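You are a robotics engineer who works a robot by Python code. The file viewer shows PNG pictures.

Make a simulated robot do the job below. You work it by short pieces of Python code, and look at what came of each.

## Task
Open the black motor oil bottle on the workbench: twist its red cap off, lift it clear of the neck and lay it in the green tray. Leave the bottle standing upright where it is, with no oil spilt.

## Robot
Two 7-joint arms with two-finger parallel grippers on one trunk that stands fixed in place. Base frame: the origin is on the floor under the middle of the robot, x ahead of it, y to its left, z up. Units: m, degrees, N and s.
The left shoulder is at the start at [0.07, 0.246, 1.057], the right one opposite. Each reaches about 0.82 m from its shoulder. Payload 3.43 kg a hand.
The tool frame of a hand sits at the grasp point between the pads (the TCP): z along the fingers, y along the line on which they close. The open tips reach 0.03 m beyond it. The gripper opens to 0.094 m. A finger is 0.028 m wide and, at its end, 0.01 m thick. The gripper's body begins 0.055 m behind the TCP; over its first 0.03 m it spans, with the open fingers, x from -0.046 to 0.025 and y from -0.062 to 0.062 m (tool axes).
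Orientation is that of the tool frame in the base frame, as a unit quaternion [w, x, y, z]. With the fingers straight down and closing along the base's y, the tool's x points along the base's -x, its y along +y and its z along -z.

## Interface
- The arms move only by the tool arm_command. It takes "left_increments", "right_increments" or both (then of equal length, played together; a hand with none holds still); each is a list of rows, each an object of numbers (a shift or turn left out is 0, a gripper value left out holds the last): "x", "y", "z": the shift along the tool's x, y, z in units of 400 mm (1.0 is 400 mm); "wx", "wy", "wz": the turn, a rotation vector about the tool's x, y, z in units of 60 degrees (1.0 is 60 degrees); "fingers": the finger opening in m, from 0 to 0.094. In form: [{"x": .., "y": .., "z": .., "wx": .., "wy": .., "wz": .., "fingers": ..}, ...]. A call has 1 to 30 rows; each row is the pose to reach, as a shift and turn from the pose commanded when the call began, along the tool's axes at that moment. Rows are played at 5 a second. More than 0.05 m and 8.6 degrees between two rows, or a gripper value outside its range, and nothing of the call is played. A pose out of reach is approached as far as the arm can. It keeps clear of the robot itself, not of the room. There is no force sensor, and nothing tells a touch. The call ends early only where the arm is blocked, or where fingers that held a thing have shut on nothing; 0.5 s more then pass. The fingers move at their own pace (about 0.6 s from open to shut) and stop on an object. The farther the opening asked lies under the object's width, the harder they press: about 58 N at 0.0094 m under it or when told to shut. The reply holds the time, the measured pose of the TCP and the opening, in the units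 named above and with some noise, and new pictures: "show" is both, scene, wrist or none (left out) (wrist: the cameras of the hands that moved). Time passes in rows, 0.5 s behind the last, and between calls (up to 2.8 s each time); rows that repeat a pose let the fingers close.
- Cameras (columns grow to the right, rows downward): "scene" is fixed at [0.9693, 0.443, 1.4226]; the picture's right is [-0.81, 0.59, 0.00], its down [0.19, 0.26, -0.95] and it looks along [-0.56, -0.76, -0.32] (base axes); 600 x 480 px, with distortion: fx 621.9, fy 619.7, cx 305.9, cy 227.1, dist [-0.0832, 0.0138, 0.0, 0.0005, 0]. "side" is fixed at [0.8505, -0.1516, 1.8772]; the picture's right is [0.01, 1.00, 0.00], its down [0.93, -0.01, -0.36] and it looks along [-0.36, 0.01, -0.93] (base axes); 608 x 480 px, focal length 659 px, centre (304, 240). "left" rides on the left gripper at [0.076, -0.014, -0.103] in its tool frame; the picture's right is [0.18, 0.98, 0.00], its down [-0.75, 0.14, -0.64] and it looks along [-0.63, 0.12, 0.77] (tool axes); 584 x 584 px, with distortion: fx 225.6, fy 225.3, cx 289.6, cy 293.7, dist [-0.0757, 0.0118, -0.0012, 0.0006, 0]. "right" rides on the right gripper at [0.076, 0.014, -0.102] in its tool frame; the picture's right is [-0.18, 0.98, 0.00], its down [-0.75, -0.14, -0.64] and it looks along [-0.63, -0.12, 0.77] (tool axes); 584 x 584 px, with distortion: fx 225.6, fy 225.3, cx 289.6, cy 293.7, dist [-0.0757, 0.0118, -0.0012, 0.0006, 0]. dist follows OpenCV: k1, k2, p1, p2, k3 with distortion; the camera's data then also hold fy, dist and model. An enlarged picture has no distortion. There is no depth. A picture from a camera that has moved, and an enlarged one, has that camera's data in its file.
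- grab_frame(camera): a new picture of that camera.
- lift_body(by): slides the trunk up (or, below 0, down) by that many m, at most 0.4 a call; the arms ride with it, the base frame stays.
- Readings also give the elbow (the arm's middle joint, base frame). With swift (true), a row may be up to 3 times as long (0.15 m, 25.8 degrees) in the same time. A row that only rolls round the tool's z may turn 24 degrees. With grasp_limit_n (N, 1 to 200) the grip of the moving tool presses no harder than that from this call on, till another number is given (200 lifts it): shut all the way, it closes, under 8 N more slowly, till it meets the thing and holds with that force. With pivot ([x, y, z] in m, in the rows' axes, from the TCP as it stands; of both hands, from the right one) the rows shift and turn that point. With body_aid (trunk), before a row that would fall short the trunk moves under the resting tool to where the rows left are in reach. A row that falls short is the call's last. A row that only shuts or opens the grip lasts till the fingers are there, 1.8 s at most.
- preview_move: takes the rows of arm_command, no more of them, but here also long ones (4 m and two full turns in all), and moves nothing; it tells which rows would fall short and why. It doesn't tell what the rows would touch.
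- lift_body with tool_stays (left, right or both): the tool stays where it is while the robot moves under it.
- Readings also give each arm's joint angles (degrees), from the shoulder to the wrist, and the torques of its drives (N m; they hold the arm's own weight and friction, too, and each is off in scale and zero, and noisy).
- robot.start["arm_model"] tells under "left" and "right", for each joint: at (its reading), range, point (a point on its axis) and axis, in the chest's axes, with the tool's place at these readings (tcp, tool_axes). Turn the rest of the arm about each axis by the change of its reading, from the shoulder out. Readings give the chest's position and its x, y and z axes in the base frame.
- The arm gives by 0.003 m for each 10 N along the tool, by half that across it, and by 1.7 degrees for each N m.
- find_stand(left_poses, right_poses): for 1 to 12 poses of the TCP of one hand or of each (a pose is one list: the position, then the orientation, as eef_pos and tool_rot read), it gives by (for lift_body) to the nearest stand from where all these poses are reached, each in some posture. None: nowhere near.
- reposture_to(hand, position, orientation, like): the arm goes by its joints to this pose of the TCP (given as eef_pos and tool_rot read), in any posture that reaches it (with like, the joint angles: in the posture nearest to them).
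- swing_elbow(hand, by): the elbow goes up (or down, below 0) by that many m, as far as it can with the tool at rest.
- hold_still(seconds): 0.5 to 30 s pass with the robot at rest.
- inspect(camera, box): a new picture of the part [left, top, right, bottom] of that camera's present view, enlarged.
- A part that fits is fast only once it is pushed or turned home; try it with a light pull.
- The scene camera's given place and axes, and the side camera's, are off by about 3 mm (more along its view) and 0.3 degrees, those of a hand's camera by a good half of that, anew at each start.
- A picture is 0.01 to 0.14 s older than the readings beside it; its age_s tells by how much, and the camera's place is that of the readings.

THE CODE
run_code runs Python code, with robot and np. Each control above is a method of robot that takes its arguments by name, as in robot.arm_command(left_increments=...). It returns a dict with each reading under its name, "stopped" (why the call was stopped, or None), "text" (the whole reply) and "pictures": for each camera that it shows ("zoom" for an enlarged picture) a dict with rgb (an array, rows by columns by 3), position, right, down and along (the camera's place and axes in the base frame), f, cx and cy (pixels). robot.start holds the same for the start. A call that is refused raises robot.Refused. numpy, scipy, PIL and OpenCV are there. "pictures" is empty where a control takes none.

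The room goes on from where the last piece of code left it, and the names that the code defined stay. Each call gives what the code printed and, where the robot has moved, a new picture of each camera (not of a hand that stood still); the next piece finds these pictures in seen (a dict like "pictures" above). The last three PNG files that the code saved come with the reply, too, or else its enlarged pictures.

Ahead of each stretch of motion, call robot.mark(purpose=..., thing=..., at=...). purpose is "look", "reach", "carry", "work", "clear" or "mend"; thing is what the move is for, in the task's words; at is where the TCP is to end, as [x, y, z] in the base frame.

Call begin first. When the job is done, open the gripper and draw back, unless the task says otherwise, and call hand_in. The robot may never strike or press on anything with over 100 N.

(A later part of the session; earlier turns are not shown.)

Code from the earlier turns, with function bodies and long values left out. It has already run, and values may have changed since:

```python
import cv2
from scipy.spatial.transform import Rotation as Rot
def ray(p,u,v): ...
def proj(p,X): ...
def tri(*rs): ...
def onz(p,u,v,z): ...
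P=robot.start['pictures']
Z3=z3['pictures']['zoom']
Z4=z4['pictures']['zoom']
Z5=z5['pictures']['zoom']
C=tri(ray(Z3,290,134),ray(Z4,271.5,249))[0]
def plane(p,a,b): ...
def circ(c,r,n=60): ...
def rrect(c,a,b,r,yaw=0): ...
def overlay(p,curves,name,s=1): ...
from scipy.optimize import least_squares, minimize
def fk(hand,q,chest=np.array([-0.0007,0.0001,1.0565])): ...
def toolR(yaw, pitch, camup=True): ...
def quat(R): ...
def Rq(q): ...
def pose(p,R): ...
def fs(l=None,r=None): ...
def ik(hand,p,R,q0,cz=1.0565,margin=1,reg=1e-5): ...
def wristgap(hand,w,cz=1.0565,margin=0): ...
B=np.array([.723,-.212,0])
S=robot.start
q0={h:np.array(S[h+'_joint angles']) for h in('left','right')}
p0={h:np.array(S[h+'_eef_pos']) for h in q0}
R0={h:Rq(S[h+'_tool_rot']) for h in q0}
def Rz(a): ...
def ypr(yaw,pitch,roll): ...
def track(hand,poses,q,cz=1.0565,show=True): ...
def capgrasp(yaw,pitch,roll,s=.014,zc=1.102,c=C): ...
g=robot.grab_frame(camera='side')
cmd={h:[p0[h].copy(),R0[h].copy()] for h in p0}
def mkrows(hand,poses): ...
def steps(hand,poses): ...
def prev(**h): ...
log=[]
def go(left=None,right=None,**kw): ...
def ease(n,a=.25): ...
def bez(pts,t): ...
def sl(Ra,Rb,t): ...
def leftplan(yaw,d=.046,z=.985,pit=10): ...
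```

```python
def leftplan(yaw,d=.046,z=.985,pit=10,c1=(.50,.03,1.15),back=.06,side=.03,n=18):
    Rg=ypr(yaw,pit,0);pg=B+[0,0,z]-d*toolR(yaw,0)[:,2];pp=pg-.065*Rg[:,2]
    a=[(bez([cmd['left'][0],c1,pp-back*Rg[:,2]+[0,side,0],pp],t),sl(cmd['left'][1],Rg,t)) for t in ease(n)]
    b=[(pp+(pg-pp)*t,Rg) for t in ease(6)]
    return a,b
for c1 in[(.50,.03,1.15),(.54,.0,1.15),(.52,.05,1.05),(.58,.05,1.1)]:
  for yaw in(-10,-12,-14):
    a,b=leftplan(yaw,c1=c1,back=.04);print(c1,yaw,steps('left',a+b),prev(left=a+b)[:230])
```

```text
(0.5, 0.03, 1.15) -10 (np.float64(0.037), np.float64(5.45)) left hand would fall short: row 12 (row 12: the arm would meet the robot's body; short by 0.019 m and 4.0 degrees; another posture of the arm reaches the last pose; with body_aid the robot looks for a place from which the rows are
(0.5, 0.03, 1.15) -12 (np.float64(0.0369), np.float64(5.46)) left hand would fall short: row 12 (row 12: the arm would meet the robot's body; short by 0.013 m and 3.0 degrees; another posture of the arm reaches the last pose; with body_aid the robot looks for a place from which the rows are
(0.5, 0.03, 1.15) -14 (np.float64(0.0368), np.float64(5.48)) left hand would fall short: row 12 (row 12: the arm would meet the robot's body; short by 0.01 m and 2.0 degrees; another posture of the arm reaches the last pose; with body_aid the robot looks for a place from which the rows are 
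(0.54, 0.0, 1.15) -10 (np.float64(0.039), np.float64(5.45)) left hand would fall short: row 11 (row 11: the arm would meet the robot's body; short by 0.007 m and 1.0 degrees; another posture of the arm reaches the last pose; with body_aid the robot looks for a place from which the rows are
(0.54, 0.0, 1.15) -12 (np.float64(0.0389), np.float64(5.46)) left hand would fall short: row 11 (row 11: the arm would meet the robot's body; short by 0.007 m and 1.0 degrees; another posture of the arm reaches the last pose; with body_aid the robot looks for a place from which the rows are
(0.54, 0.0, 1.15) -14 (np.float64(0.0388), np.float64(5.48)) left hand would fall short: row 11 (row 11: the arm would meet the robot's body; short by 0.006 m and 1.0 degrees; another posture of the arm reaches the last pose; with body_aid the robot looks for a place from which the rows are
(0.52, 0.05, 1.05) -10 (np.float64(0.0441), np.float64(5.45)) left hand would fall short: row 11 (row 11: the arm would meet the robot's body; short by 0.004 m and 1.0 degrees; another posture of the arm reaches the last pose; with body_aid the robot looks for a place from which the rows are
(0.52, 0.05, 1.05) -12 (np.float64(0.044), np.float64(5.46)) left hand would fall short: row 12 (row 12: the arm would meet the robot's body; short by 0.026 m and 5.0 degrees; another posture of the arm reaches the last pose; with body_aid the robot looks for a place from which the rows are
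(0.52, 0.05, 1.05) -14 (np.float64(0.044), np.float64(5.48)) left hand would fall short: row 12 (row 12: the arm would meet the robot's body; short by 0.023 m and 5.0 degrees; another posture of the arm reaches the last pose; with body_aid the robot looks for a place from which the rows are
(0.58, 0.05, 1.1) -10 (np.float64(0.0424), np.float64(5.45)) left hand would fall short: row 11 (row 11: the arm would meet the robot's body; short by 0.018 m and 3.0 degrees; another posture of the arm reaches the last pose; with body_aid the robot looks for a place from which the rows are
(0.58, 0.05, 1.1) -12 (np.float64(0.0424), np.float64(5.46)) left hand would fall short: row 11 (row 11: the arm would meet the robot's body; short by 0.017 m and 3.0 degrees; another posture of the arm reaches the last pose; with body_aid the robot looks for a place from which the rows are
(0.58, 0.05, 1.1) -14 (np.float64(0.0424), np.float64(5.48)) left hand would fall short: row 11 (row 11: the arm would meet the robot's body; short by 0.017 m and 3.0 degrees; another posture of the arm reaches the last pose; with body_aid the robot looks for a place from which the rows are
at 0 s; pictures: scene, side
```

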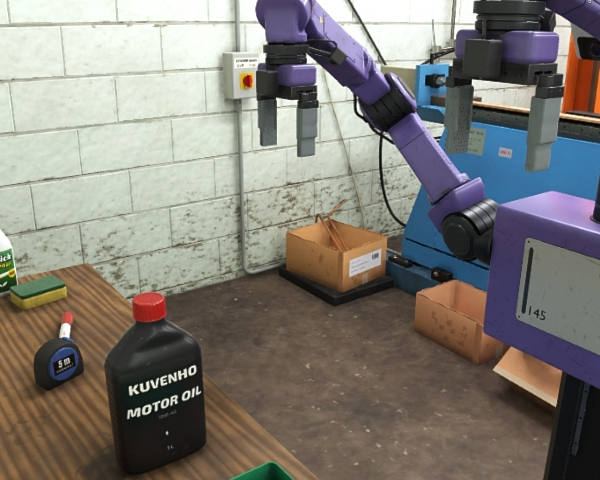

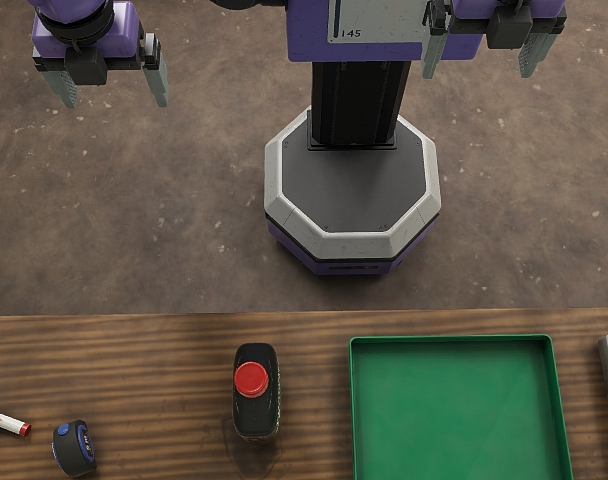

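```python
def leftplan2(yaw,d=.046,z=.985,pit=10,w1=(.45,.10,1.25),w2=(.42,.02,1.04),n=20,roll=0):
    Rg=ypr(yaw,pit,roll);pg=B+[0,0,z]-d*toolR(yaw,0)[:,2];pp=pg-.065*Rg[:,2]
    w0=cmd['left'][0]-.19*cmd['left'][1][:,2];w3=pp-.19*Rg[:,2]
    a=[]
    for t in ease(n):
        R=ypr(yaw*t,90+(pit-90)*t,roll*t);a.append((bez([w0,w1,w2,w3],t)+.19*R[:,2],R))
    b=[(pp+(pg-pp)*t,Rg) for t in ease(6)]
    return a,b
for w1,w2 in[((.45,.10,1.25),(.42,.02,1.04)),((.42,.05,1.25),(.42,-.02,1.08)),((.40,.15,1.3),(.38,.05,1.08)),((.5,.15,1.3),(.46,.1,1.05))]:
  for roll in(0,180):
    a,b=leftplan2(-12,w1=w1,w2=w2,roll=roll);print(w1,w2,roll,steps('left',a+b),min(x[0][2] for x in a).round(3),prev(left=a+b)[:170])
Rg=ypr(-11,10,0);pg=B+[0,0,.985]-.046*toolR(-11,0)[:,2];pp=pg-.065*Rg[:,2]
qg,e=ik('left',pg,Rg,np.array([84,-18,88,48,-160,-60,118.]));print(qg.round(1),e)
qp,e=ik('left',pp,Rg,qg);print(qp.round(1),e)
for t in np.linspace(0,1,11):
    p,R,pts=fk('left',q0['left']+(qp-q0['left'])*t);print(p.round(3),R[:,2].round(2),pts[3].round(3))
```

```text
(0.45, 0.1, 1.25) (0.42, 0.02, 1.04) 0 (np.float64(0.0426), np.float64(4.93)) 0.975 every row is in reach
(0.45, 0.1, 1.25) (0.42, 0.02, 1.04) 180 (np.float64(0.0426), np.float64(12.65)) 0.975 left hand would fall short: row 18 (row 18: the arm would meet the robot's body; short by 0.021 m and 308.0 degrees; another posture of the arm reaches the last pose; wit
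(0.42, 0.05, 1.25) (0.42, -0.02, 1.08) 0 (np.float64(0.0402), np.float64(4.93)) 0.989 left hand would fall short: row 14 (row 14: the arm would meet the robot's body; short by 0.017 m and 4.0 degrees; another posture of the arm reaches the last pose; with 
(0.42, 0.05, 1.25) (0.42, -0.02, 1.08) 180 (np.float64(0.0402), np.float64(12.65)) 0.989 left hand would fall short: row 18 (row 18: the arm would meet the robot's body; short by 0.017 m and 311.0 degrees; another posture of the arm reaches the last pose; wit
(0.4, 0.15, 1.3) (0.38, 0.05, 1.08) 0 (np.float64(0.0359), np.float64(4.93)) 0.991 every row is in reach
(0.4, 0.15, 1.3) (0.38, 0.05, 1.08) 180 (np.float64(0.0359), np.float64(12.65)) 0.991 left hand would fall short: row 18 (row 18: the arm would meet the robot's body; short by 0.024 m and 302.0 degrees; another posture of the arm reaches the last pose; wit
(0.5, 0.15, 1.3) (0.46, 0.1, 1.05) 0 (np.float64(0.0426), np.float64(4.93)) 0.982 left hand would fall short: row 13 (row 13: the arm would meet the robot's body; short by 0.023 m and 4.0 degrees; another posture of the arm reaches the last pose; with 
(0.5, 0.15, 1.3) (0.46, 0.1, 1.05) 180 (np.float64(0.0426), np.float64(12.65)) 0.982 left hand would fall short: row 18 (row 18: the arm would meet the robot's body; short by 0.027 m and 302.0 degrees; another posture of the arm reaches the last pose; wit
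[  86.6  -18.5   87.1   47.9 -153.8  -64.9  105.1] 8.131871471111874e-07
[  84.9   -9.4   90.9   71.5 -150.8  -83.2  110.3] 1.5105296694298702e-06
[0.421 0.041 1.312] [ 0. -0. -1.] [0.188 0.199 1.318]
[0.463 0.045 1.254] [-0.01  0.16 -0.99] [0.219 0.195 1.301]
[0.501 0.046 1.198] [ 0.03  0.31 -0.95] [0.248 0.192 1.28 ]
[0.536 0.043 1.145] [ 0.11  0.42 -0.9 ] [0.274 0.188 1.255]
[0.567 0.033 1.097] [ 0.23  0.5  -0.83] [0.296 0.185 1.228]
[0.595 0.014 1.055] [ 0.39  0.51 -0.76] [0.315 0.182 1.199]
[ 0.617 -0.016  1.021] [ 0.57  0.46 -0.68] [0.33  0.179 1.167]
[ 0.632 -0.056  0.996] [ 0.73  0.34 -0.59] [0.341 0.177 1.134]
[ 0.636 -0.102  0.983] [ 0.86  0.18 -0.48] [0.348 0.174 1.101]
[ 0.631 -0.149  0.983] [ 0.94 -0.01 -0.34] [0.35  0.172 1.066]
[ 0.615 -0.191  0.996] [ 0.97 -0.19 -0.17] [0.349 0.17  1.032]
at 0 s; pictures: scene, side
```

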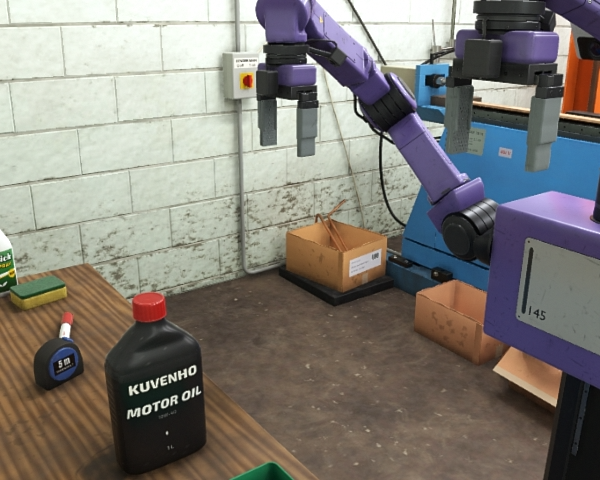

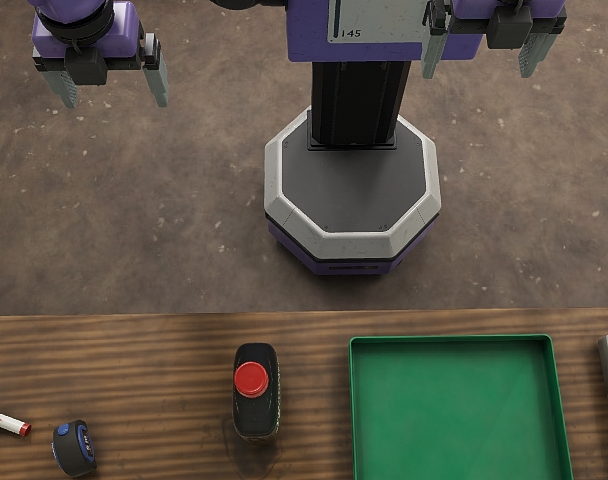

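```python
for w1,w2 in[((.40,.15,1.3),(.38,.05,1.08)),((.41,.08,1.28),(.39,.03,1.06)),((.40,.06,1.25),(.38,.03,1.07))]:
  for yaw in(-8,-9,-10,-11):
    a,b=leftplan2(yaw,w1=w1,w2=w2);print(w1,w2,yaw,steps('left',a+b),prev(left=a+b)[:150])
a,b=leftplan2(-10,w1=(.41,.08,1.28),w2=(.39,.03,1.06))
for p,R in a: print(p.round(3),'tips',(p+R@[0,.057,.03]).round(3),(p+R@[0,-.057,.03]).round(3),'cam',(p+R@[.10,0,-.10]).round(3))
```

```text
(0.4, 0.15, 1.3) (0.38, 0.05, 1.08) -8 (np.float64(0.0364), np.float64(4.9)) left hand would fall short: row 25 (row 25: the arm would meet the robot's body; short by 0.005 m and 0.0 degrees; another posture of the arm reaches 
(0.4, 0.15, 1.3) (0.38, 0.05, 1.08) -9 (np.float64(0.036), np.float64(4.91)) left hand would fall short: row 26 (row 26: the arm would meet the robot's body; short by 0.007 m and 0.0 degrees; another posture of the arm reaches 
(0.4, 0.15, 1.3) (0.38, 0.05, 1.08) -10 (np.float64(0.0359), np.float64(4.92)) every row is in reach
(0.4, 0.15, 1.3) (0.38, 0.05, 1.08) -11 (np.float64(0.0359), np.float64(4.93)) every row is in reach
(0.41, 0.08, 1.28) (0.39, 0.03, 1.06) -8 (np.float64(0.0379), np.float64(4.9)) left hand would fall short: row 26 (row 26: the arm would meet the robot's body; short by 0.007 m and 0.0 degrees; another posture of the arm reaches 
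(0.41, 0.08, 1.28) (0.39, 0.03, 1.06) -9 (np.float64(0.0379), np.float64(4.91)) left hand would fall short: row 26 (row 26: the arm would meet the robot's body; short by 0.004 m and 0.0 degrees; another posture of the arm reaches 
(0.41, 0.08, 1.28) (0.39, 0.03, 1.06) -10 (np.float64(0.0379), np.float64(4.92)) every row is in reach
(0.41, 0.08, 1.28) (0.39, 0.03, 1.06) -11 (np.float64(0.0379), np.float64(4.93)) every row is in reach
(0.4, 0.06, 1.25) (0.38, 0.03, 1.07) -8 (np.float64(0.0393), np.float64(4.9)) left hand would fall short: row 26 (row 26: the arm would meet the robot's body; short by 0.006 m and 0.0 degrees; another posture of the arm reaches 
(0.4, 0.06, 1.25) (0.38, 0.03, 1.07) -9 (np.float64(0.0393), np.float64(4.91)) left hand would fall short: row 26 (row 26: the arm would meet the robot's body; short by 0.004 m and 0.0 degrees; another posture of the arm reaches 
(0.4, 0.06, 1.25) (0.38, 0.03, 1.07) -10 (np.float64(0.0393), np.float64(4.92)) every row is in reach
(0.4, 0.06, 1.25) (0.38, 0.03, 1.07) -11 (np.float64(0.0393), np.float64(4.93)) every row is in reach
[0.424 0.041 1.306] tips [0.424 0.098 1.276] [ 0.424 -0.016  1.276] cam [0.322 0.041 1.405]
[0.43  0.044 1.288] tips [0.432 0.101 1.258] [ 0.431 -0.013  1.258] cam [0.325 0.044 1.383]
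[0.44  0.047 1.26 ] tips [0.444 0.104 1.23 ] [ 0.442 -0.01   1.23 ] cam [0.329 0.049 1.348]
[0.452 0.05  1.227] tips [0.459 0.107 1.197] [ 0.456 -0.007  1.197] cam [0.335 0.053 1.306]
[0.465 0.051 1.191] tips [0.475 0.108 1.162] [ 0.471 -0.006  1.162] cam [0.342 0.055 1.26 ]
[0.478 0.049 1.157] tips [0.492 0.106 1.129] [ 0.486 -0.008  1.129] cam [0.35  0.055 1.216]
[0.491 0.045 1.126] tips [0.507 0.101 1.099] [ 0.501 -0.013  1.099] cam [0.358 0.052 1.173]
[0.504 0.038 1.097] tips [0.523 0.094 1.071] [ 0.515 -0.02   1.071] cam [0.368 0.047 1.133]
[0.516 0.028 1.071] tips [0.538 0.083 1.047] [ 0.529 -0.03   1.047] cam [0.377 0.039 1.096]
[0.528 0.016 1.048] tips [0.552 0.071 1.025] [ 0.542 -0.043  1.025] cam [0.388 0.028 1.061]
[0.54  0.    1.029] tips [0.566 0.055 1.007] [ 0.555 -0.058  1.007] cam [0.399 0.014 1.029]
[ 0.551 -0.018  1.012] tips [0.58  0.036 0.993] [ 0.568 -0.077  0.993] cam [ 0.411 -0.002  1.001]
[ 0.562 -0.038  1.   ] tips [0.593 0.015 0.982] [ 0.579 -0.098  0.982] cam [ 0.423 -0.022  0.976]
[ 0.572 -0.062  0.991] tips [ 0.605 -0.009  0.975] [ 0.591 -0.122  0.975] cam [ 0.437 -0.044  0.955]
[ 0.583 -0.089  0.985] tips [ 0.618 -0.036  0.972] [ 0.602 -0.149  0.972] cam [ 0.451 -0.07   0.938]
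[ 0.593 -0.118  0.984] tips [ 0.629 -0.066  0.974] [ 0.612 -0.178  0.974] cam [ 0.465 -0.098  0.926]
[ 0.602 -0.146  0.987] tips [ 0.639 -0.095  0.978] [ 0.621 -0.207  0.978] cam [ 0.479 -0.126  0.919]
[ 0.609 -0.171  0.991] tips [ 0.647 -0.119  0.984] [ 0.628 -0.232  0.984] cam [ 0.49  -0.151  0.916]
[ 0.613 -0.187  0.995] tips [ 0.652 -0.136  0.989] [ 0.632 -0.248  0.989] cam [ 0.498 -0.167  0.915]
[ 0.615 -0.193  0.996] tips [ 0.654 -0.142  0.991] [ 0.634 -0.254  0.991] cam [ 0.501 -0.173  0.915]
at 0 s; pictures: scene, side
```

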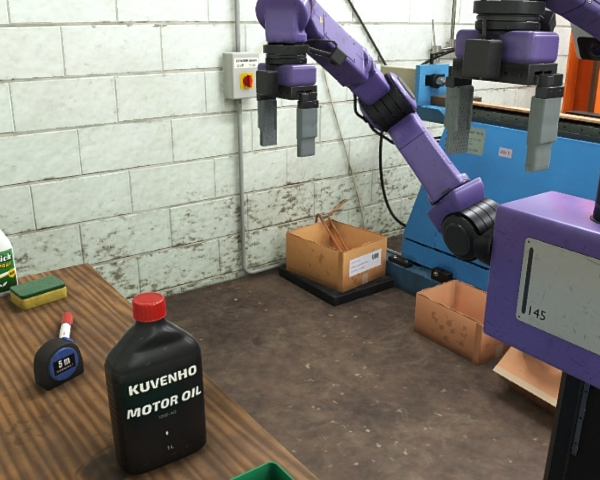

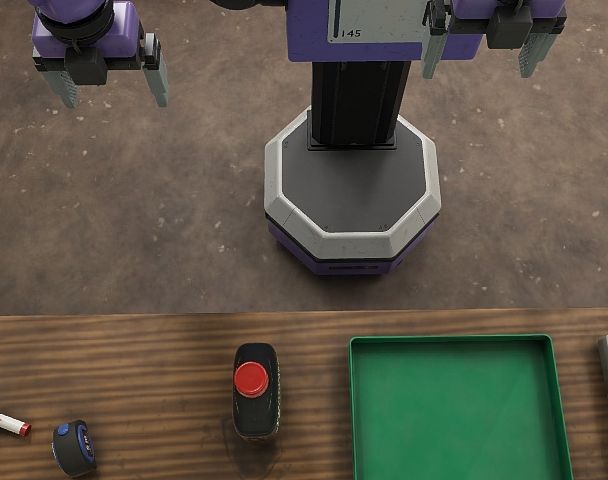

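```python
a,b=leftplan2(-11,w1=(.41,.08,1.28),w2=(.39,.03,1.06))
robot.mark(purpose='reach',thing='black motor oil bottle',at=[float(x) for x in b[-1][0]])
r=go(left=a)
Z9=robot.inspect(camera='side',box=[170,290,360,460])['pictures']['zoom']
Z10=robot.inspect(camera='scene',box=[90,280,340,480])['pictures']['zoom']
```

```text
clock: 4.6
left_eef_pos: [0.6143, -0.1921, 0.9964]
left_tool_rot: [0.639, 0.073, 0.764, -0.062]
left_width: 0.0939
left_joint angles: [114.5, -17.2, 59.1, 71.8, -124.3, -71.8, 132.9]
left_joint torques: [15.44, 5.37, 5.84, -5.06, -0.84, -0.51, 0.0]
left_elbow: [0.3223, 0.1366, 1.1526]
right_eef_pos: [0.4178, -0.3575, 1.2557]
right_tool_rot: [0.0, 0.001, 1.0, 0.0]
right_width: 0.0941
right_joint angles: [168.8, 42.1, 39.5, 74.4, 64.1, 160.3, 127.1]
right_joint torques: [9.09, -7.34, 5.04, -4.35, -0.03, -0.06, 0.0]
right_elbow: [0.1343, -0.4274, 1.2736]
left joints allow a turn about the tool's z of: [30.0, -70.0]
trunk travel left (down, up): [-0.637, 0.203]
chest position: [0.0004, 0.0002, 1.0562]
chest axes: [[1.0, 0.0, -0.0001], [0.0, 1.0, 0.0], [0.0001, 0.0, 1.0]]
STOPPED None
left err mm [-0.7 -1.1  0.1] deg [-0.05  0.19  0.01]
right err mm [0.3 0.2 0.1] deg [0. 0. 0.]
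at 5 s; pictures: scene, left, side, 079_zoom.png, 080_zoom.png
```

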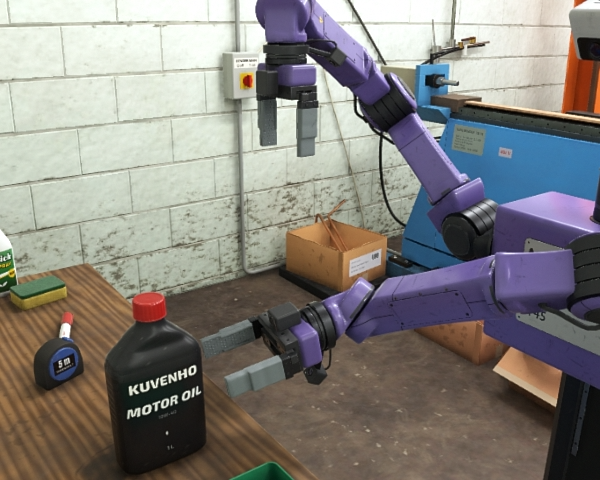

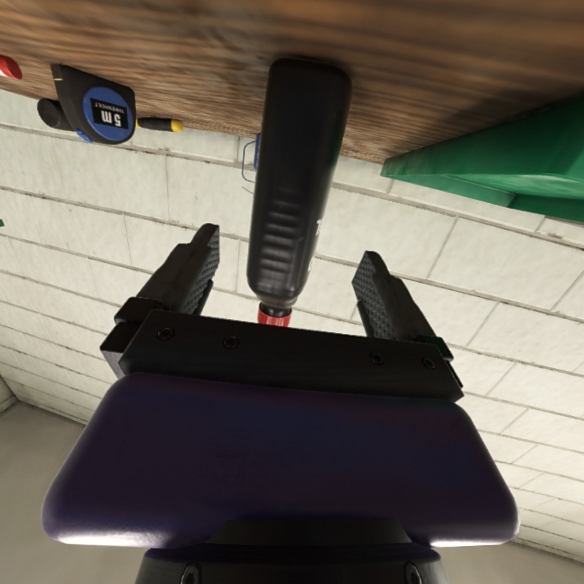

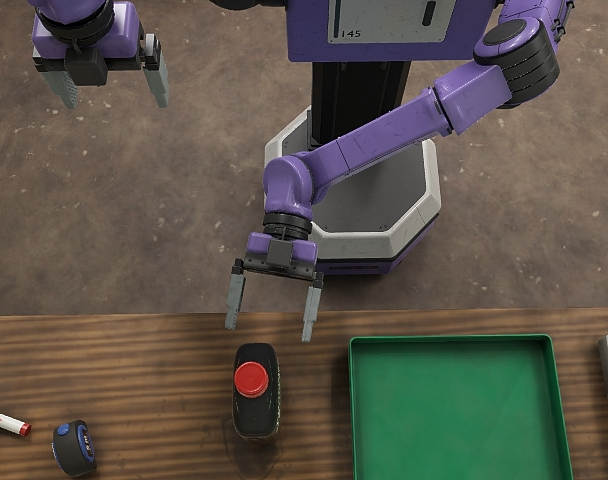

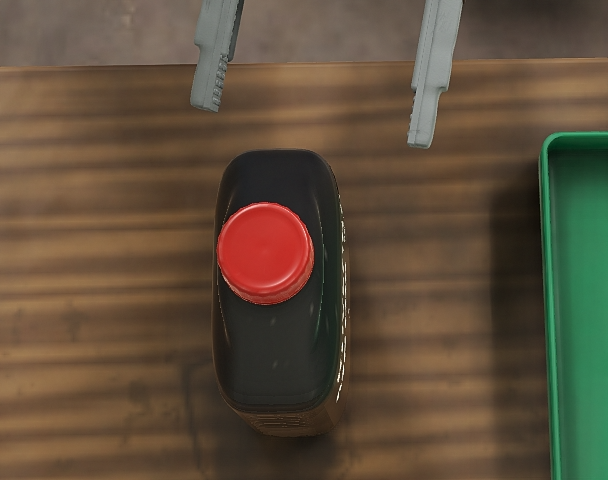

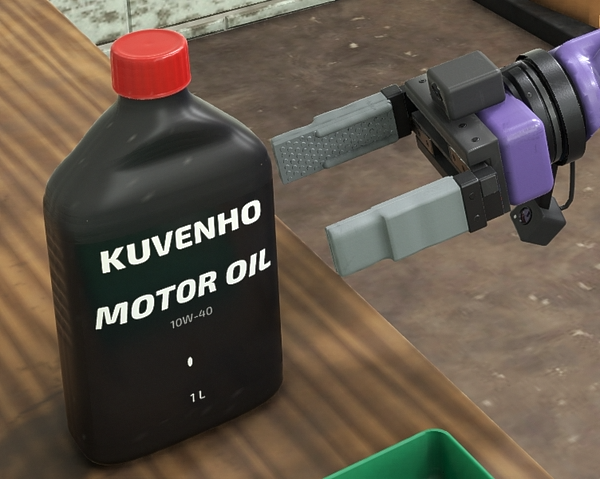

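```python
def fingers(p,R,w):
    cs=[]
    for s in(1,-1):
        for y in(w/2,w/2+.01):
            cs.append(np.array([p+R@[x,s*y,z] for x,z in[(-.014,0),(-.014,.03),(.014,.03),(.014,0)]]))
        for x in(-.014,.014): cs.append(np.array([p+R@[x,s*y,.03] for y in(w/2,w/2+.01)]))
    return cs
pl=np.array(r['left_eef_pos']);Rl=Rq(r['left_tool_rot'])
F=fingers(pl,Rl,.094)
cur=[circ(C-[0,0,.002],.0195),circ(C-[0,0,.022],.02)]+[rrect([C[0],C[1],z],.058,.027,.018) for z in(.88,1.025)]
overlay(Z9,F+cur,'a.png',2);overlay(Z10,F+cur,'b.png',2)
Z11=robot.inspect(camera='left',box=[150,40,450,340])['pictures']['zoom']
overlay(Z11,F+cur,'c.png',2)
```

```text
at 5 s; pictures: a.png, b.png, c.png
```

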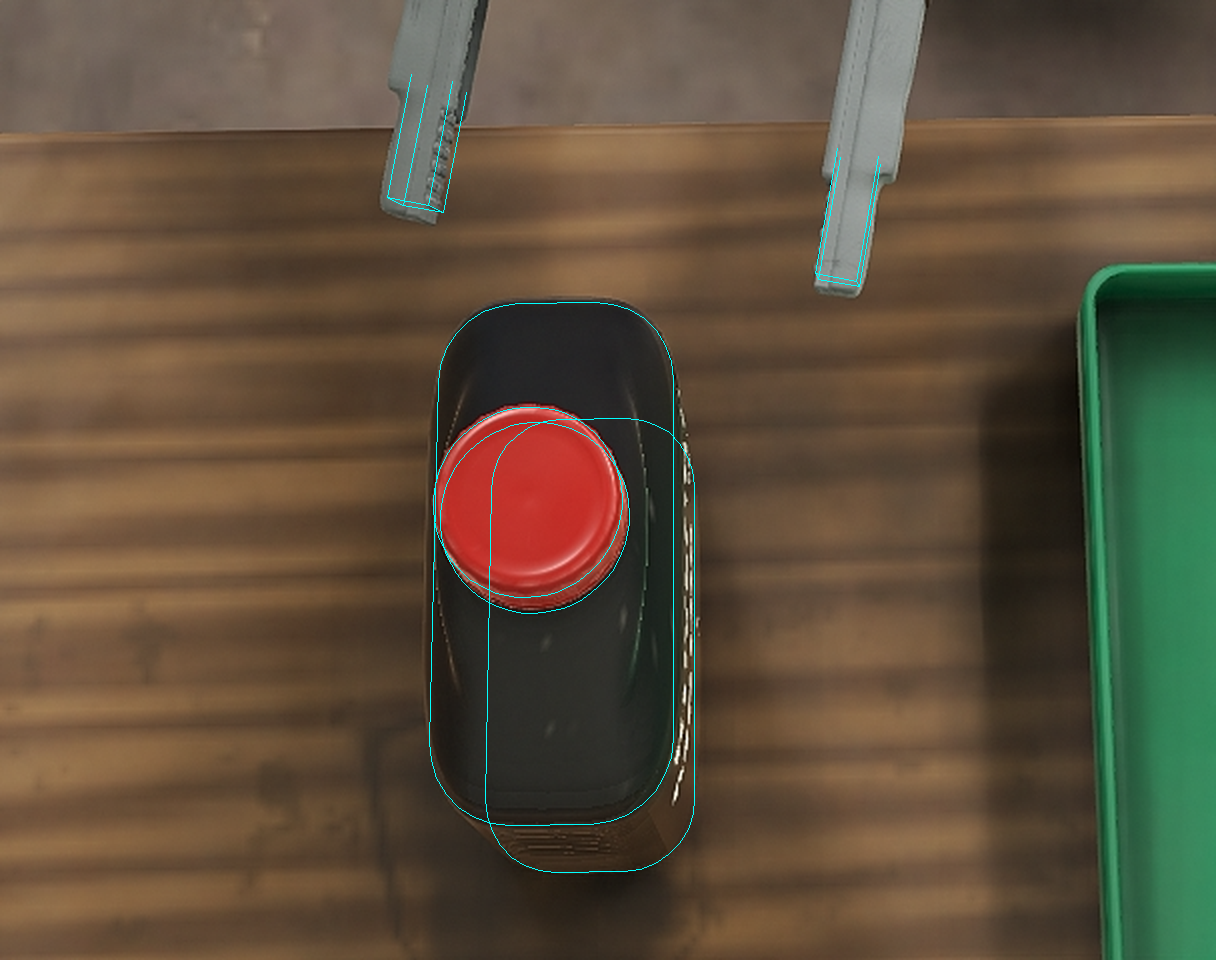

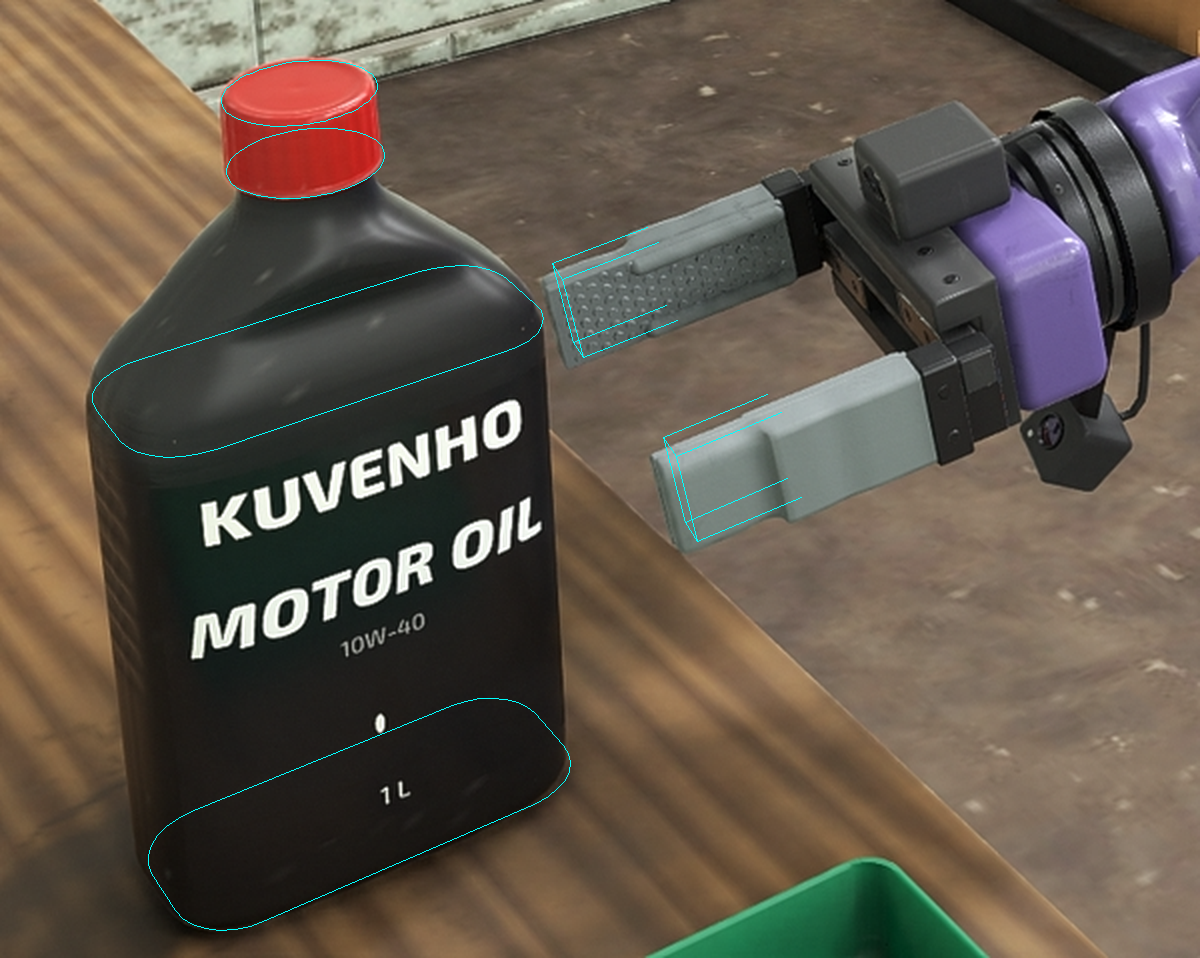

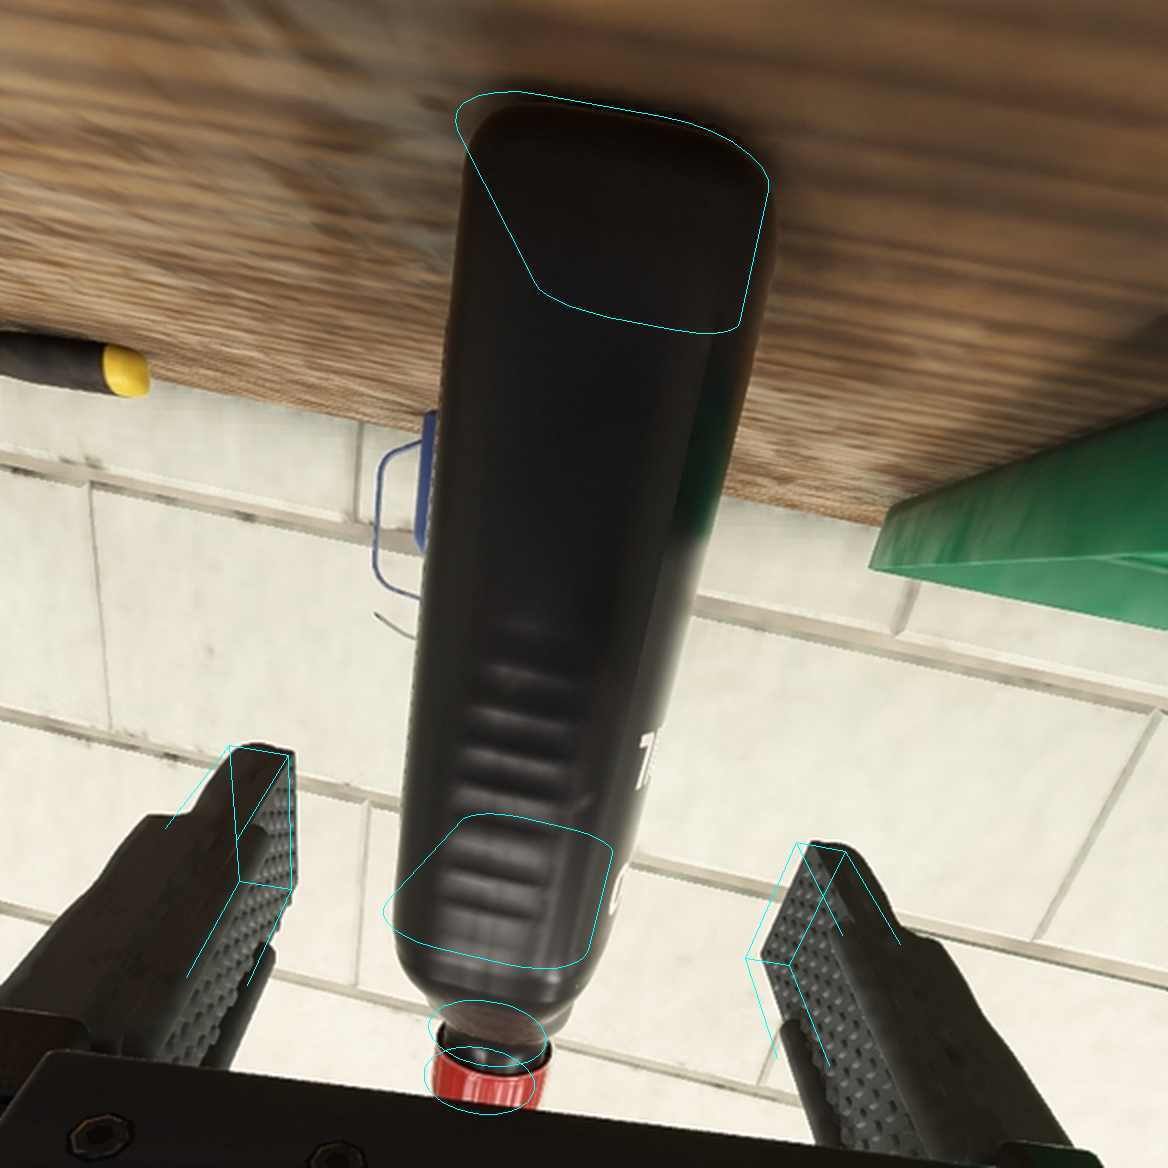

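```python
tipc=pl+Rl@[0,0,.03]
ua=proj(Z9,tipc)[0]+[-1.5,5.5];ub=proj(Z10,tipc)[0]+[-6.5,6]
OFF=tri(ray(Z9,*ua),ray(Z10,*ub))[0]-tipc;print('OFF',OFF)
Ct=C-OFF;print(Ct)
Rg=ypr(-11,10,0);pg=np.array([Ct[0],Ct[1],.986])-.043*toolR(-11,0)[:,2]
ps=cmd['left'][0]
b=[(ps+(pg-ps)*t,Rg,.094) for t in ease(6)]
b[-1]=(pg,Rg,.088)
b+=[(pg,Rg,w) for w in(.078,.071,.066,.061,.056,.051,.0,.0)]
t=prev(left=b);print(t)
if t.startswith('every'):
    robot.mark(purpose='reach',thing='black motor oil bottle',at=[float(x) for x in pg])
    r=go(left=b,grasp_limit_n=50)
    Z9=robot.inspect(camera='side',box=[170,290,360,460])['pictures']['zoom']
    Z10=robot.inspect(camera='scene',box=[90,280,340,480])['pictures']['zoom']
```

```text
OFF [ 0.00281755 -0.00115187 -0.00312414]
[ 0.72045965 -0.21074224  1.107111  ]
every row is in reach
clock: 8.6
left_eef_pos: [0.679, -0.2043, 0.9855]
left_tool_rot: [0.64, 0.072, 0.763, -0.062]
left_width: 0.0587
left_joint angles: [102.6, -22.8, 59.8, 48.1, -131.4, -59.4, 119.4]
left_joint torques: [18.61, 2.28, 5.86, -5.79, -1.08, -0.52, -0.11]
left_elbow: [0.3226, 0.1094, 1.0982]
right_eef_pos: [0.4169, -0.3581, 1.2555]
right_tool_rot: [0.0, 0.001, 1.0, 0.0]
right_width: 0.0941
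right_joint angles: [168.8, 42.4, 39.8, 74.7, 64.0, 160.2, 127.5]
right_joint torques: [9.05, -6.98, 5.26, -4.55, -0.03, -0.02, -0.02]
right_elbow: [0.1368, -0.427, 1.276]
left joints allow a turn about the tool's z of: [0.0, -70.0]
trunk travel left (down, up): [-0.637, 0.203]
chest position: [0.0001, 0.0003, 1.0559]
chest axes: [[1.0, 0.0001, -0.0004], [-0.0001, 1.0, 0.0002], [0.0004, -0.0002, 1.0]]
STOPPED None
left err mm [ 0.8 -1.8 -0.5] deg [-0.14  0.03  0.1 ]
right err mm [-0.6 -0.4 -0.1] deg [0. 0. 0.]
at 9 s; pictures: scene, left, side, 085_zoom.png, 086_zoom.png
```

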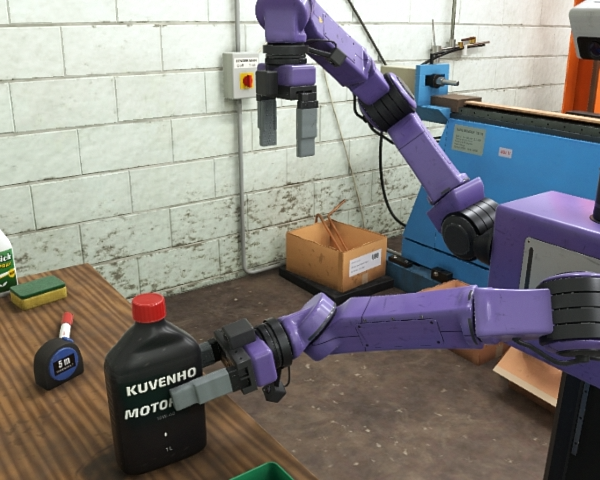

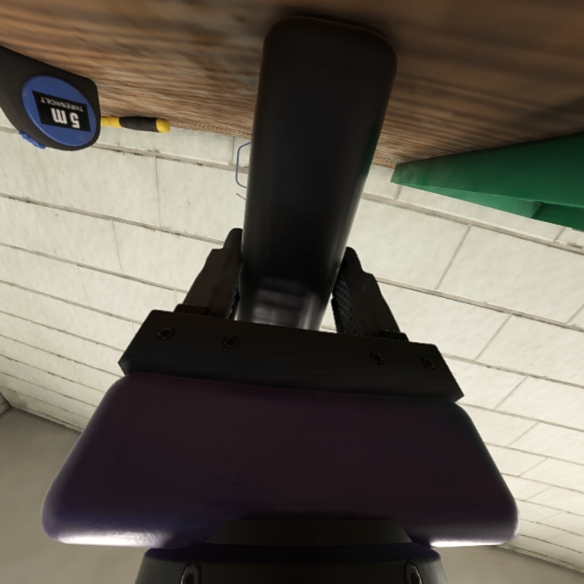

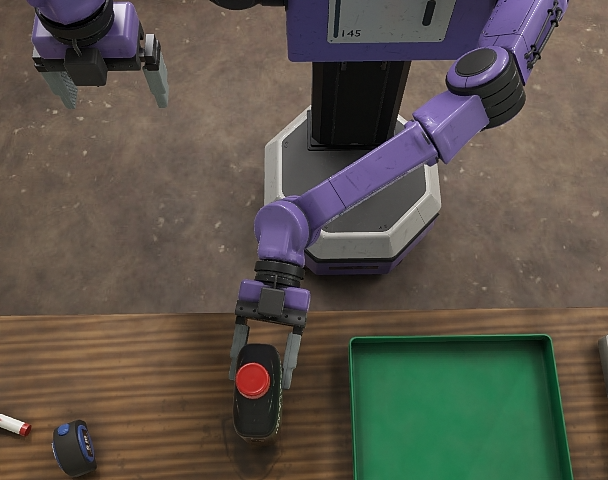

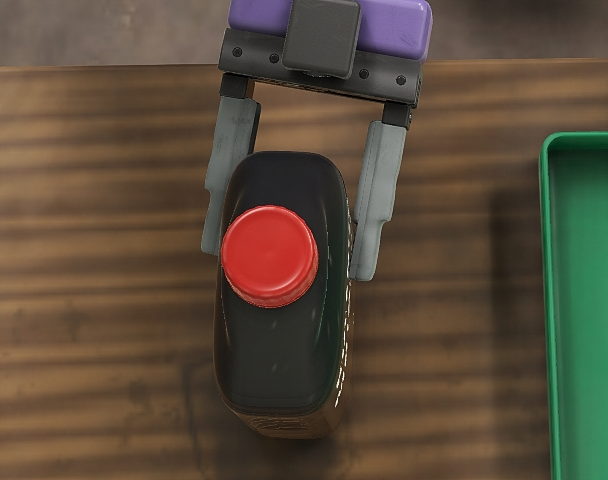

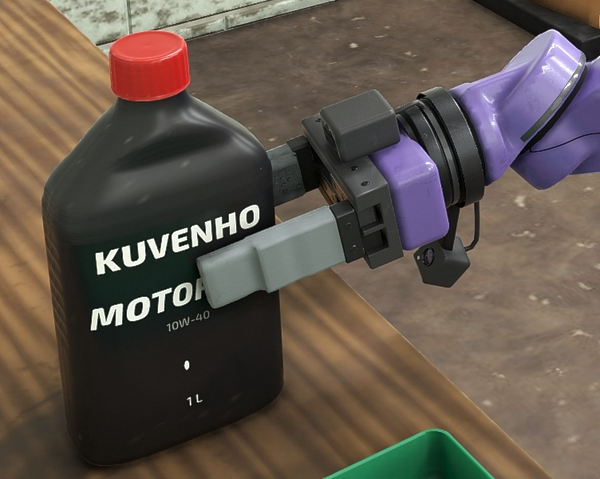

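```python
def redhull(p):
    im=p['rgb'].astype(float);m=((im[...,0]>100)&(im[...,0]>1.7*im[...,1])&(im[...,0]>1.7*im[...,2])&(np.abs(im[...,1]-im[...,2])<28)).astype(np.uint8)
    m=cv2.morphologyEx(m,cv2.MORPH_OPEN,np.ones((3,3),np.uint8))
    cs,_=cv2.findContours(m,cv2.RETR_EXTERNAL,cv2.CHAIN_APPROX_NONE)
    return max(cs,key=cv2.contourArea)[:,0].astype(float)
def capmodel(c,r=.0195,h=.022):
    c=np.array(c);return [circ(c,r-.002),circ(c-[0,0,.002],r),circ(c-[0,0,h],r)]
def fitcap(ps,c0):
    ang=np.linspace(0,2*np.pi,36,endpoint=False);D=np.stack([np.cos(ang),np.sin(ang)])
    obs=[(redhull(p)@D).max(0) for p in ps]
    def f(x): return np.concatenate([(proj(p,np.vstack(capmodel(x[:3],x[3],x[4])))@D).max(0)-o for p,o in zip(ps,obs)])
    s=least_squares(f,np.r_[c0,.0195,.022],x_scale=1e-3,diff_step=1e-5);return s.x,np.std(s.fun)
def zc():
    return robot.inspect(camera='scene',box=[110,275,190,339])['pictures']['zoom'],robot.inspect(camera='side',box=[213,345,293,409])['pictures']['zoom']
print('before',fitcap([Z3,Z4],C))
A1,A2=zc();x,e=fitcap([A1,A2],C);print('now',x,e)
Ct=x[:3]-OFF;print(Ct)
PIT=40
def capg(yaw,dz=0,c=None,s=.014):
    c=Ct if c is None else c
    R=ypr(yaw,PIT,-180);return np.array([c[0],c[1],c[2]-.0015+dz])-(.03-s)*R[:,2],R
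def rightplan(y0,n=21):
    pg,Rg=capg(y0);pp=pg-.055*Rg[:,2]
    a=[(bez([cmd['right'][0],pp-.08*Rg[:,2]+[0,-.04,0],pp],t),sl(cmd['right'][1],Rg,t),.094+(.066-.094)*t) for t in ease(n,.2)]
    return a
for y0,y1 in[(-50,58),(-55,62),(-58,66),(-62,70)]:
    a=rightplan(y0);print(y0,y1,steps('right',a),prev(right=a+[capg(y0)]+[capg(y) for y in np.linspace(y0,y1,9)[1:]]))
```

```text
before (array([ 0.72324275, -0.2120532 ,  1.10347777,  0.0196425 ,  0.02180993]), np.float64(2.4321613326895473))
now [ 0.72454071 -0.21022721  1.10355304  0.01964294  0.02182393] 2.3504614118904192
[ 0.72172316 -0.20907534  1.10667718]
-50 58 (np.float64(0.0298), np.float64(7.51)) right hand would fall short: row 26 (row 26: the arm is stretched; short by 0.003 m and 267.0 degrees; another posture of the arm reaches the last pose; with body_aid the robot looks for a place from which the rows are in reach)
-55 62 (np.float64(0.0307), np.float64(7.27)) right hand would fall short: row 11, 12, 13, 14, 15, 16, 17, 26 (row 11: joint 6 at its end (1 is at the shoulder); short by 0.015 m and 5.0 degrees; another posture of the arm reaches the last pose; with body_aid the robot looks for a place from which the rows are in reach)
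-58 66 (np.float64(0.0312), np.float64(7.12)) right hand would fall short: row 10, 11, 12, 13, 14, 15, 16, 17, 18, 19, 26 (row 10: joint 6 at its end (1 is at the shoulder); short by 0.014 m and 4.0 degrees; another posture of the arm reaches the last pose; with body_aid the robot looks for a place from which the rows are in reach)
-62 70 (np.float64(0.0319), np.float64(6.92)) right hand would fall short: row 9, 10, 11, 12, 13, 14, 15, 16, 17, 18, 19, 20, 21, 22, 26 (row 9: joint 6 at its end (1 is at the shoulder); short by 0.009 m and 3.0 degrees; the last pose is in reach with the trunk moved by 0.05 m; with body_aid the robot looks for a place from which the rows are in reach)
at 9 s; pictures: scene, side, 088_zoom.png, 089_zoom.png
```

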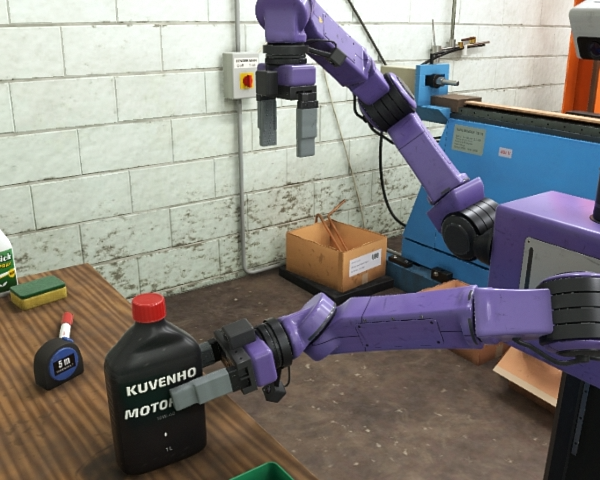

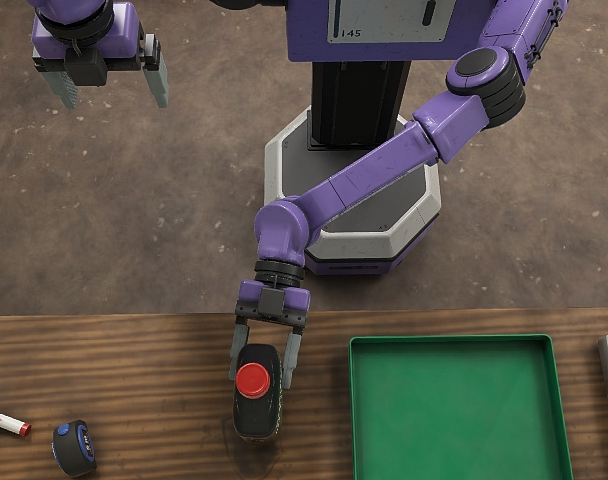

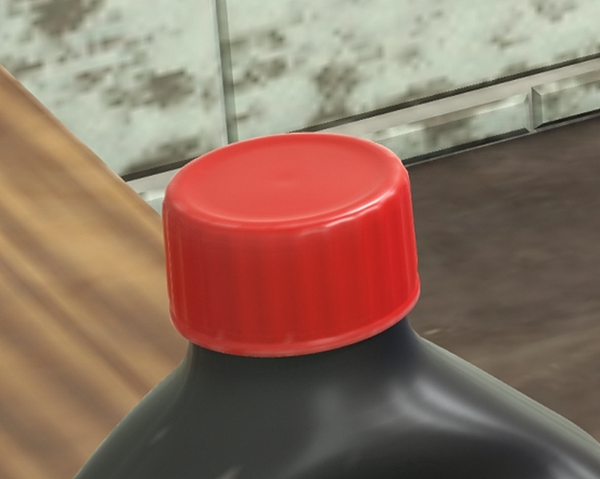

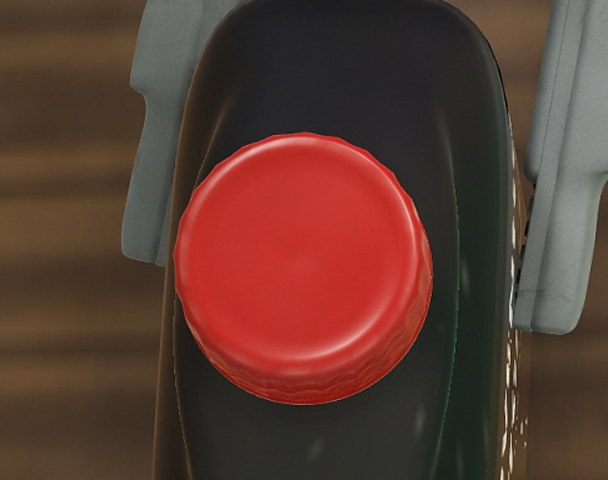

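```python
def mkrows(hand,poses):
    pc,Rc=cmd[hand];rows=[];wl=np.zeros(3)
    for x in poses:
        d=Rc.T@(x[0]-pc)/.4;w=np.degrees(Rot.from_matrix(Rc.T@x[1]).as_rotvec())
        n=np.linalg.norm(w)
        if n>1e-6:
            w2=w*(1-360/n)
            if np.linalg.norm(w2-wl)<np.linalg.norm(w-wl): w=w2
        wl=w
        r=dict(zip(('x','y','z','wx','wy','wz'),map(float,np.r_[d,w/60])))
        if len(x)>2 and x[2] is not None:r['fingers']=float(x[2])
        rows.append(r)
    return rows
def rightplan(y0,n=20):
    pg,Rg=capg(y0);pp=pg-.05*Rg[:,2]
    return [(bez([cmd['right'][0],pp-.07*Rg[:,2]+[0,-.04,0],pp],t),ypr(y0*t,90+(PIT-90)*t,-180*t),.094+(.062-.094)*t) for t in ease(n,.2)]
for y0,y1 in[(-50,58),(-55,62),(-58,66),(-62,70)]:
    a=rightplan(y0,21);print(y0,y1,steps('right',a),prev(right=a+[capg(y0)]+[capg(y) for y in np.linspace(y0,y1,9)[1:]]))
for y in(-62,-58,-55,-50,58,62,66,70):
    p,R=capg(y);print(y,np.linalg.norm(p-.19*R[:,2]-[.07,-.246,1.056]).round(4))
```

```text
-50 58 (np.float64(0.03), np.float64(8.61)) every row is in reach
-55 62 (np.float64(0.0308), np.float64(8.46)) every row is in reach
-58 66 (np.float64(0.0312), np.float64(8.37)) every row is in reach
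-62 70 (np.float64(0.0319), np.float64(8.26)) right hand would fall short: row 19, 20, 21 (row 19: the arm is stretched; short by 0.003 m and 3.0 degrees; the last pose is in reach with the trunk moved by 0.05 m; with body_aid the robot looks for a place from which the rows are in reach)
-62 0.6306
-58 0.6204
-55 0.6128
-50 0.6006
58 0.6042
62 0.6141
66 0.6242
70 0.6346
at 9 s; pictures: scene, side
```

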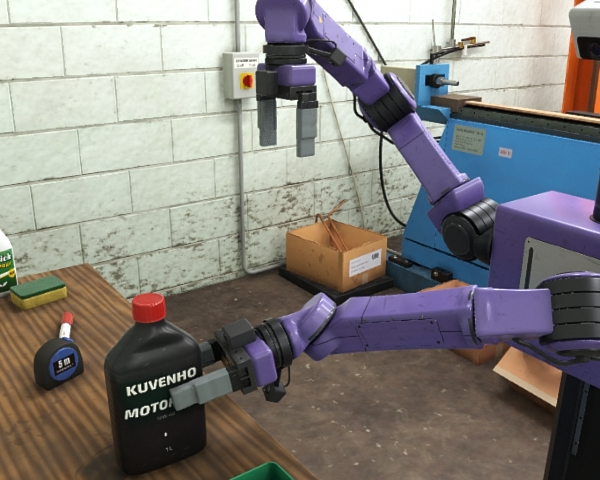

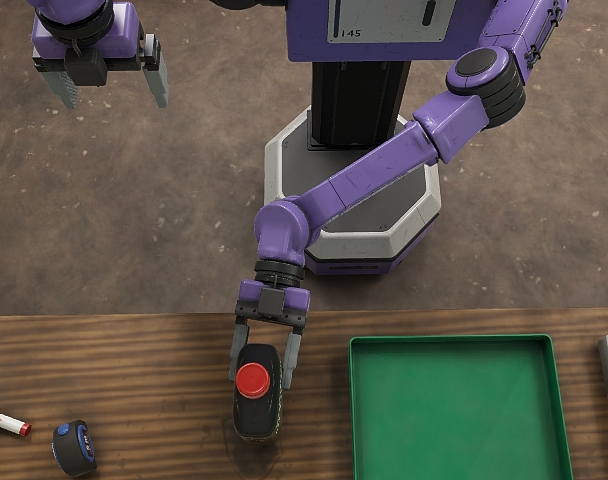

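```python
Y0,Y1=-56,64
a=rightplan(Y0,21);print(steps('right',a),min((p+R@[x,y,.03])[2] for p,R,w in a for x in(-.014,.014) for y in(-.05,.05)))
robot.mark(purpose='reach',thing='red cap',at=[float(x) for x in capg(Y0)[0]])
r=go(right=a)
def views(r,c=None,extra=[]):
    c=Ct if c is None else c
    Za=robot.inspect(camera='side',box=[190,310,330,420])['pictures']['zoom']
    Zb=robot.inspect(camera='scene',box=[95,245,225,349])['pictures']['zoom']
    Zc=robot.inspect(camera='right',box=[190,130,390,330])['pictures']['zoom']
    F=fingers(np.array(r['right_eef_pos']),Rq(r['right_tool_rot']),r['right_width'])+capmodel(c)[1:]+extra
    overlay(Za,[f+OFF for f in F],'a.png',2);overlay(Zb,[f+OFF for f in F],'b.png',2);overlay(Zc,F,'c.png',2)
    return Za,Zb,Zc
V=views(r)
```

```text
(np.float64(0.0309), np.float64(8.43)) 1.1153262698651631
clock: 13.1
left_eef_pos: [0.6791, -0.2043, 0.9855]
left_tool_rot: [0.64, 0.073, 0.763, -0.062]
left_width: 0.0587
left_joint angles: [102.7, -22.8, 59.8, 48.2, -131.3, -59.3, 119.4]
left_joint torques: [19.4, 2.87, 5.31, -5.87, -1.13, -0.6, -0.05]
left_elbow: [0.3226, 0.1094, 1.0982]
right_eef_pos: [0.6922, -0.1672, 1.1477]
right_tool_rot: [0.2, 0.801, -0.426, 0.37]
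right_width: 0.063
right_joint angles: [123.9, -6.7, 46.7, 32.1, 59.3, 112.2, 44.0]
right_joint torques: [18.32, 2.45, 1.98, -6.35, -0.8, -0.51, -0.06]
right_elbow: [0.3207, -0.1895, 1.1984]
right joints allow a turn about the tool's z of: [130.0, -220.0]
trunk travel left (down, up): [-0.637, 0.203]
chest position: [0.0002, 0.0005, 1.056]
chest axes: [[1.0, 0.0, -0.0005], [0.0, 1.0, 0.0001], [0.0005, -0.0001, 1.0]]
STOPPED None
left err mm [ 0.9 -1.8 -0.5] deg [-0.06  0.03  0.01]
right err mm [-1.3 -0.   0.1] deg [ 0.05  0.39 -0.15]
at 13 s; pictures: scene, right, side, a.png, b.png, c.png
```

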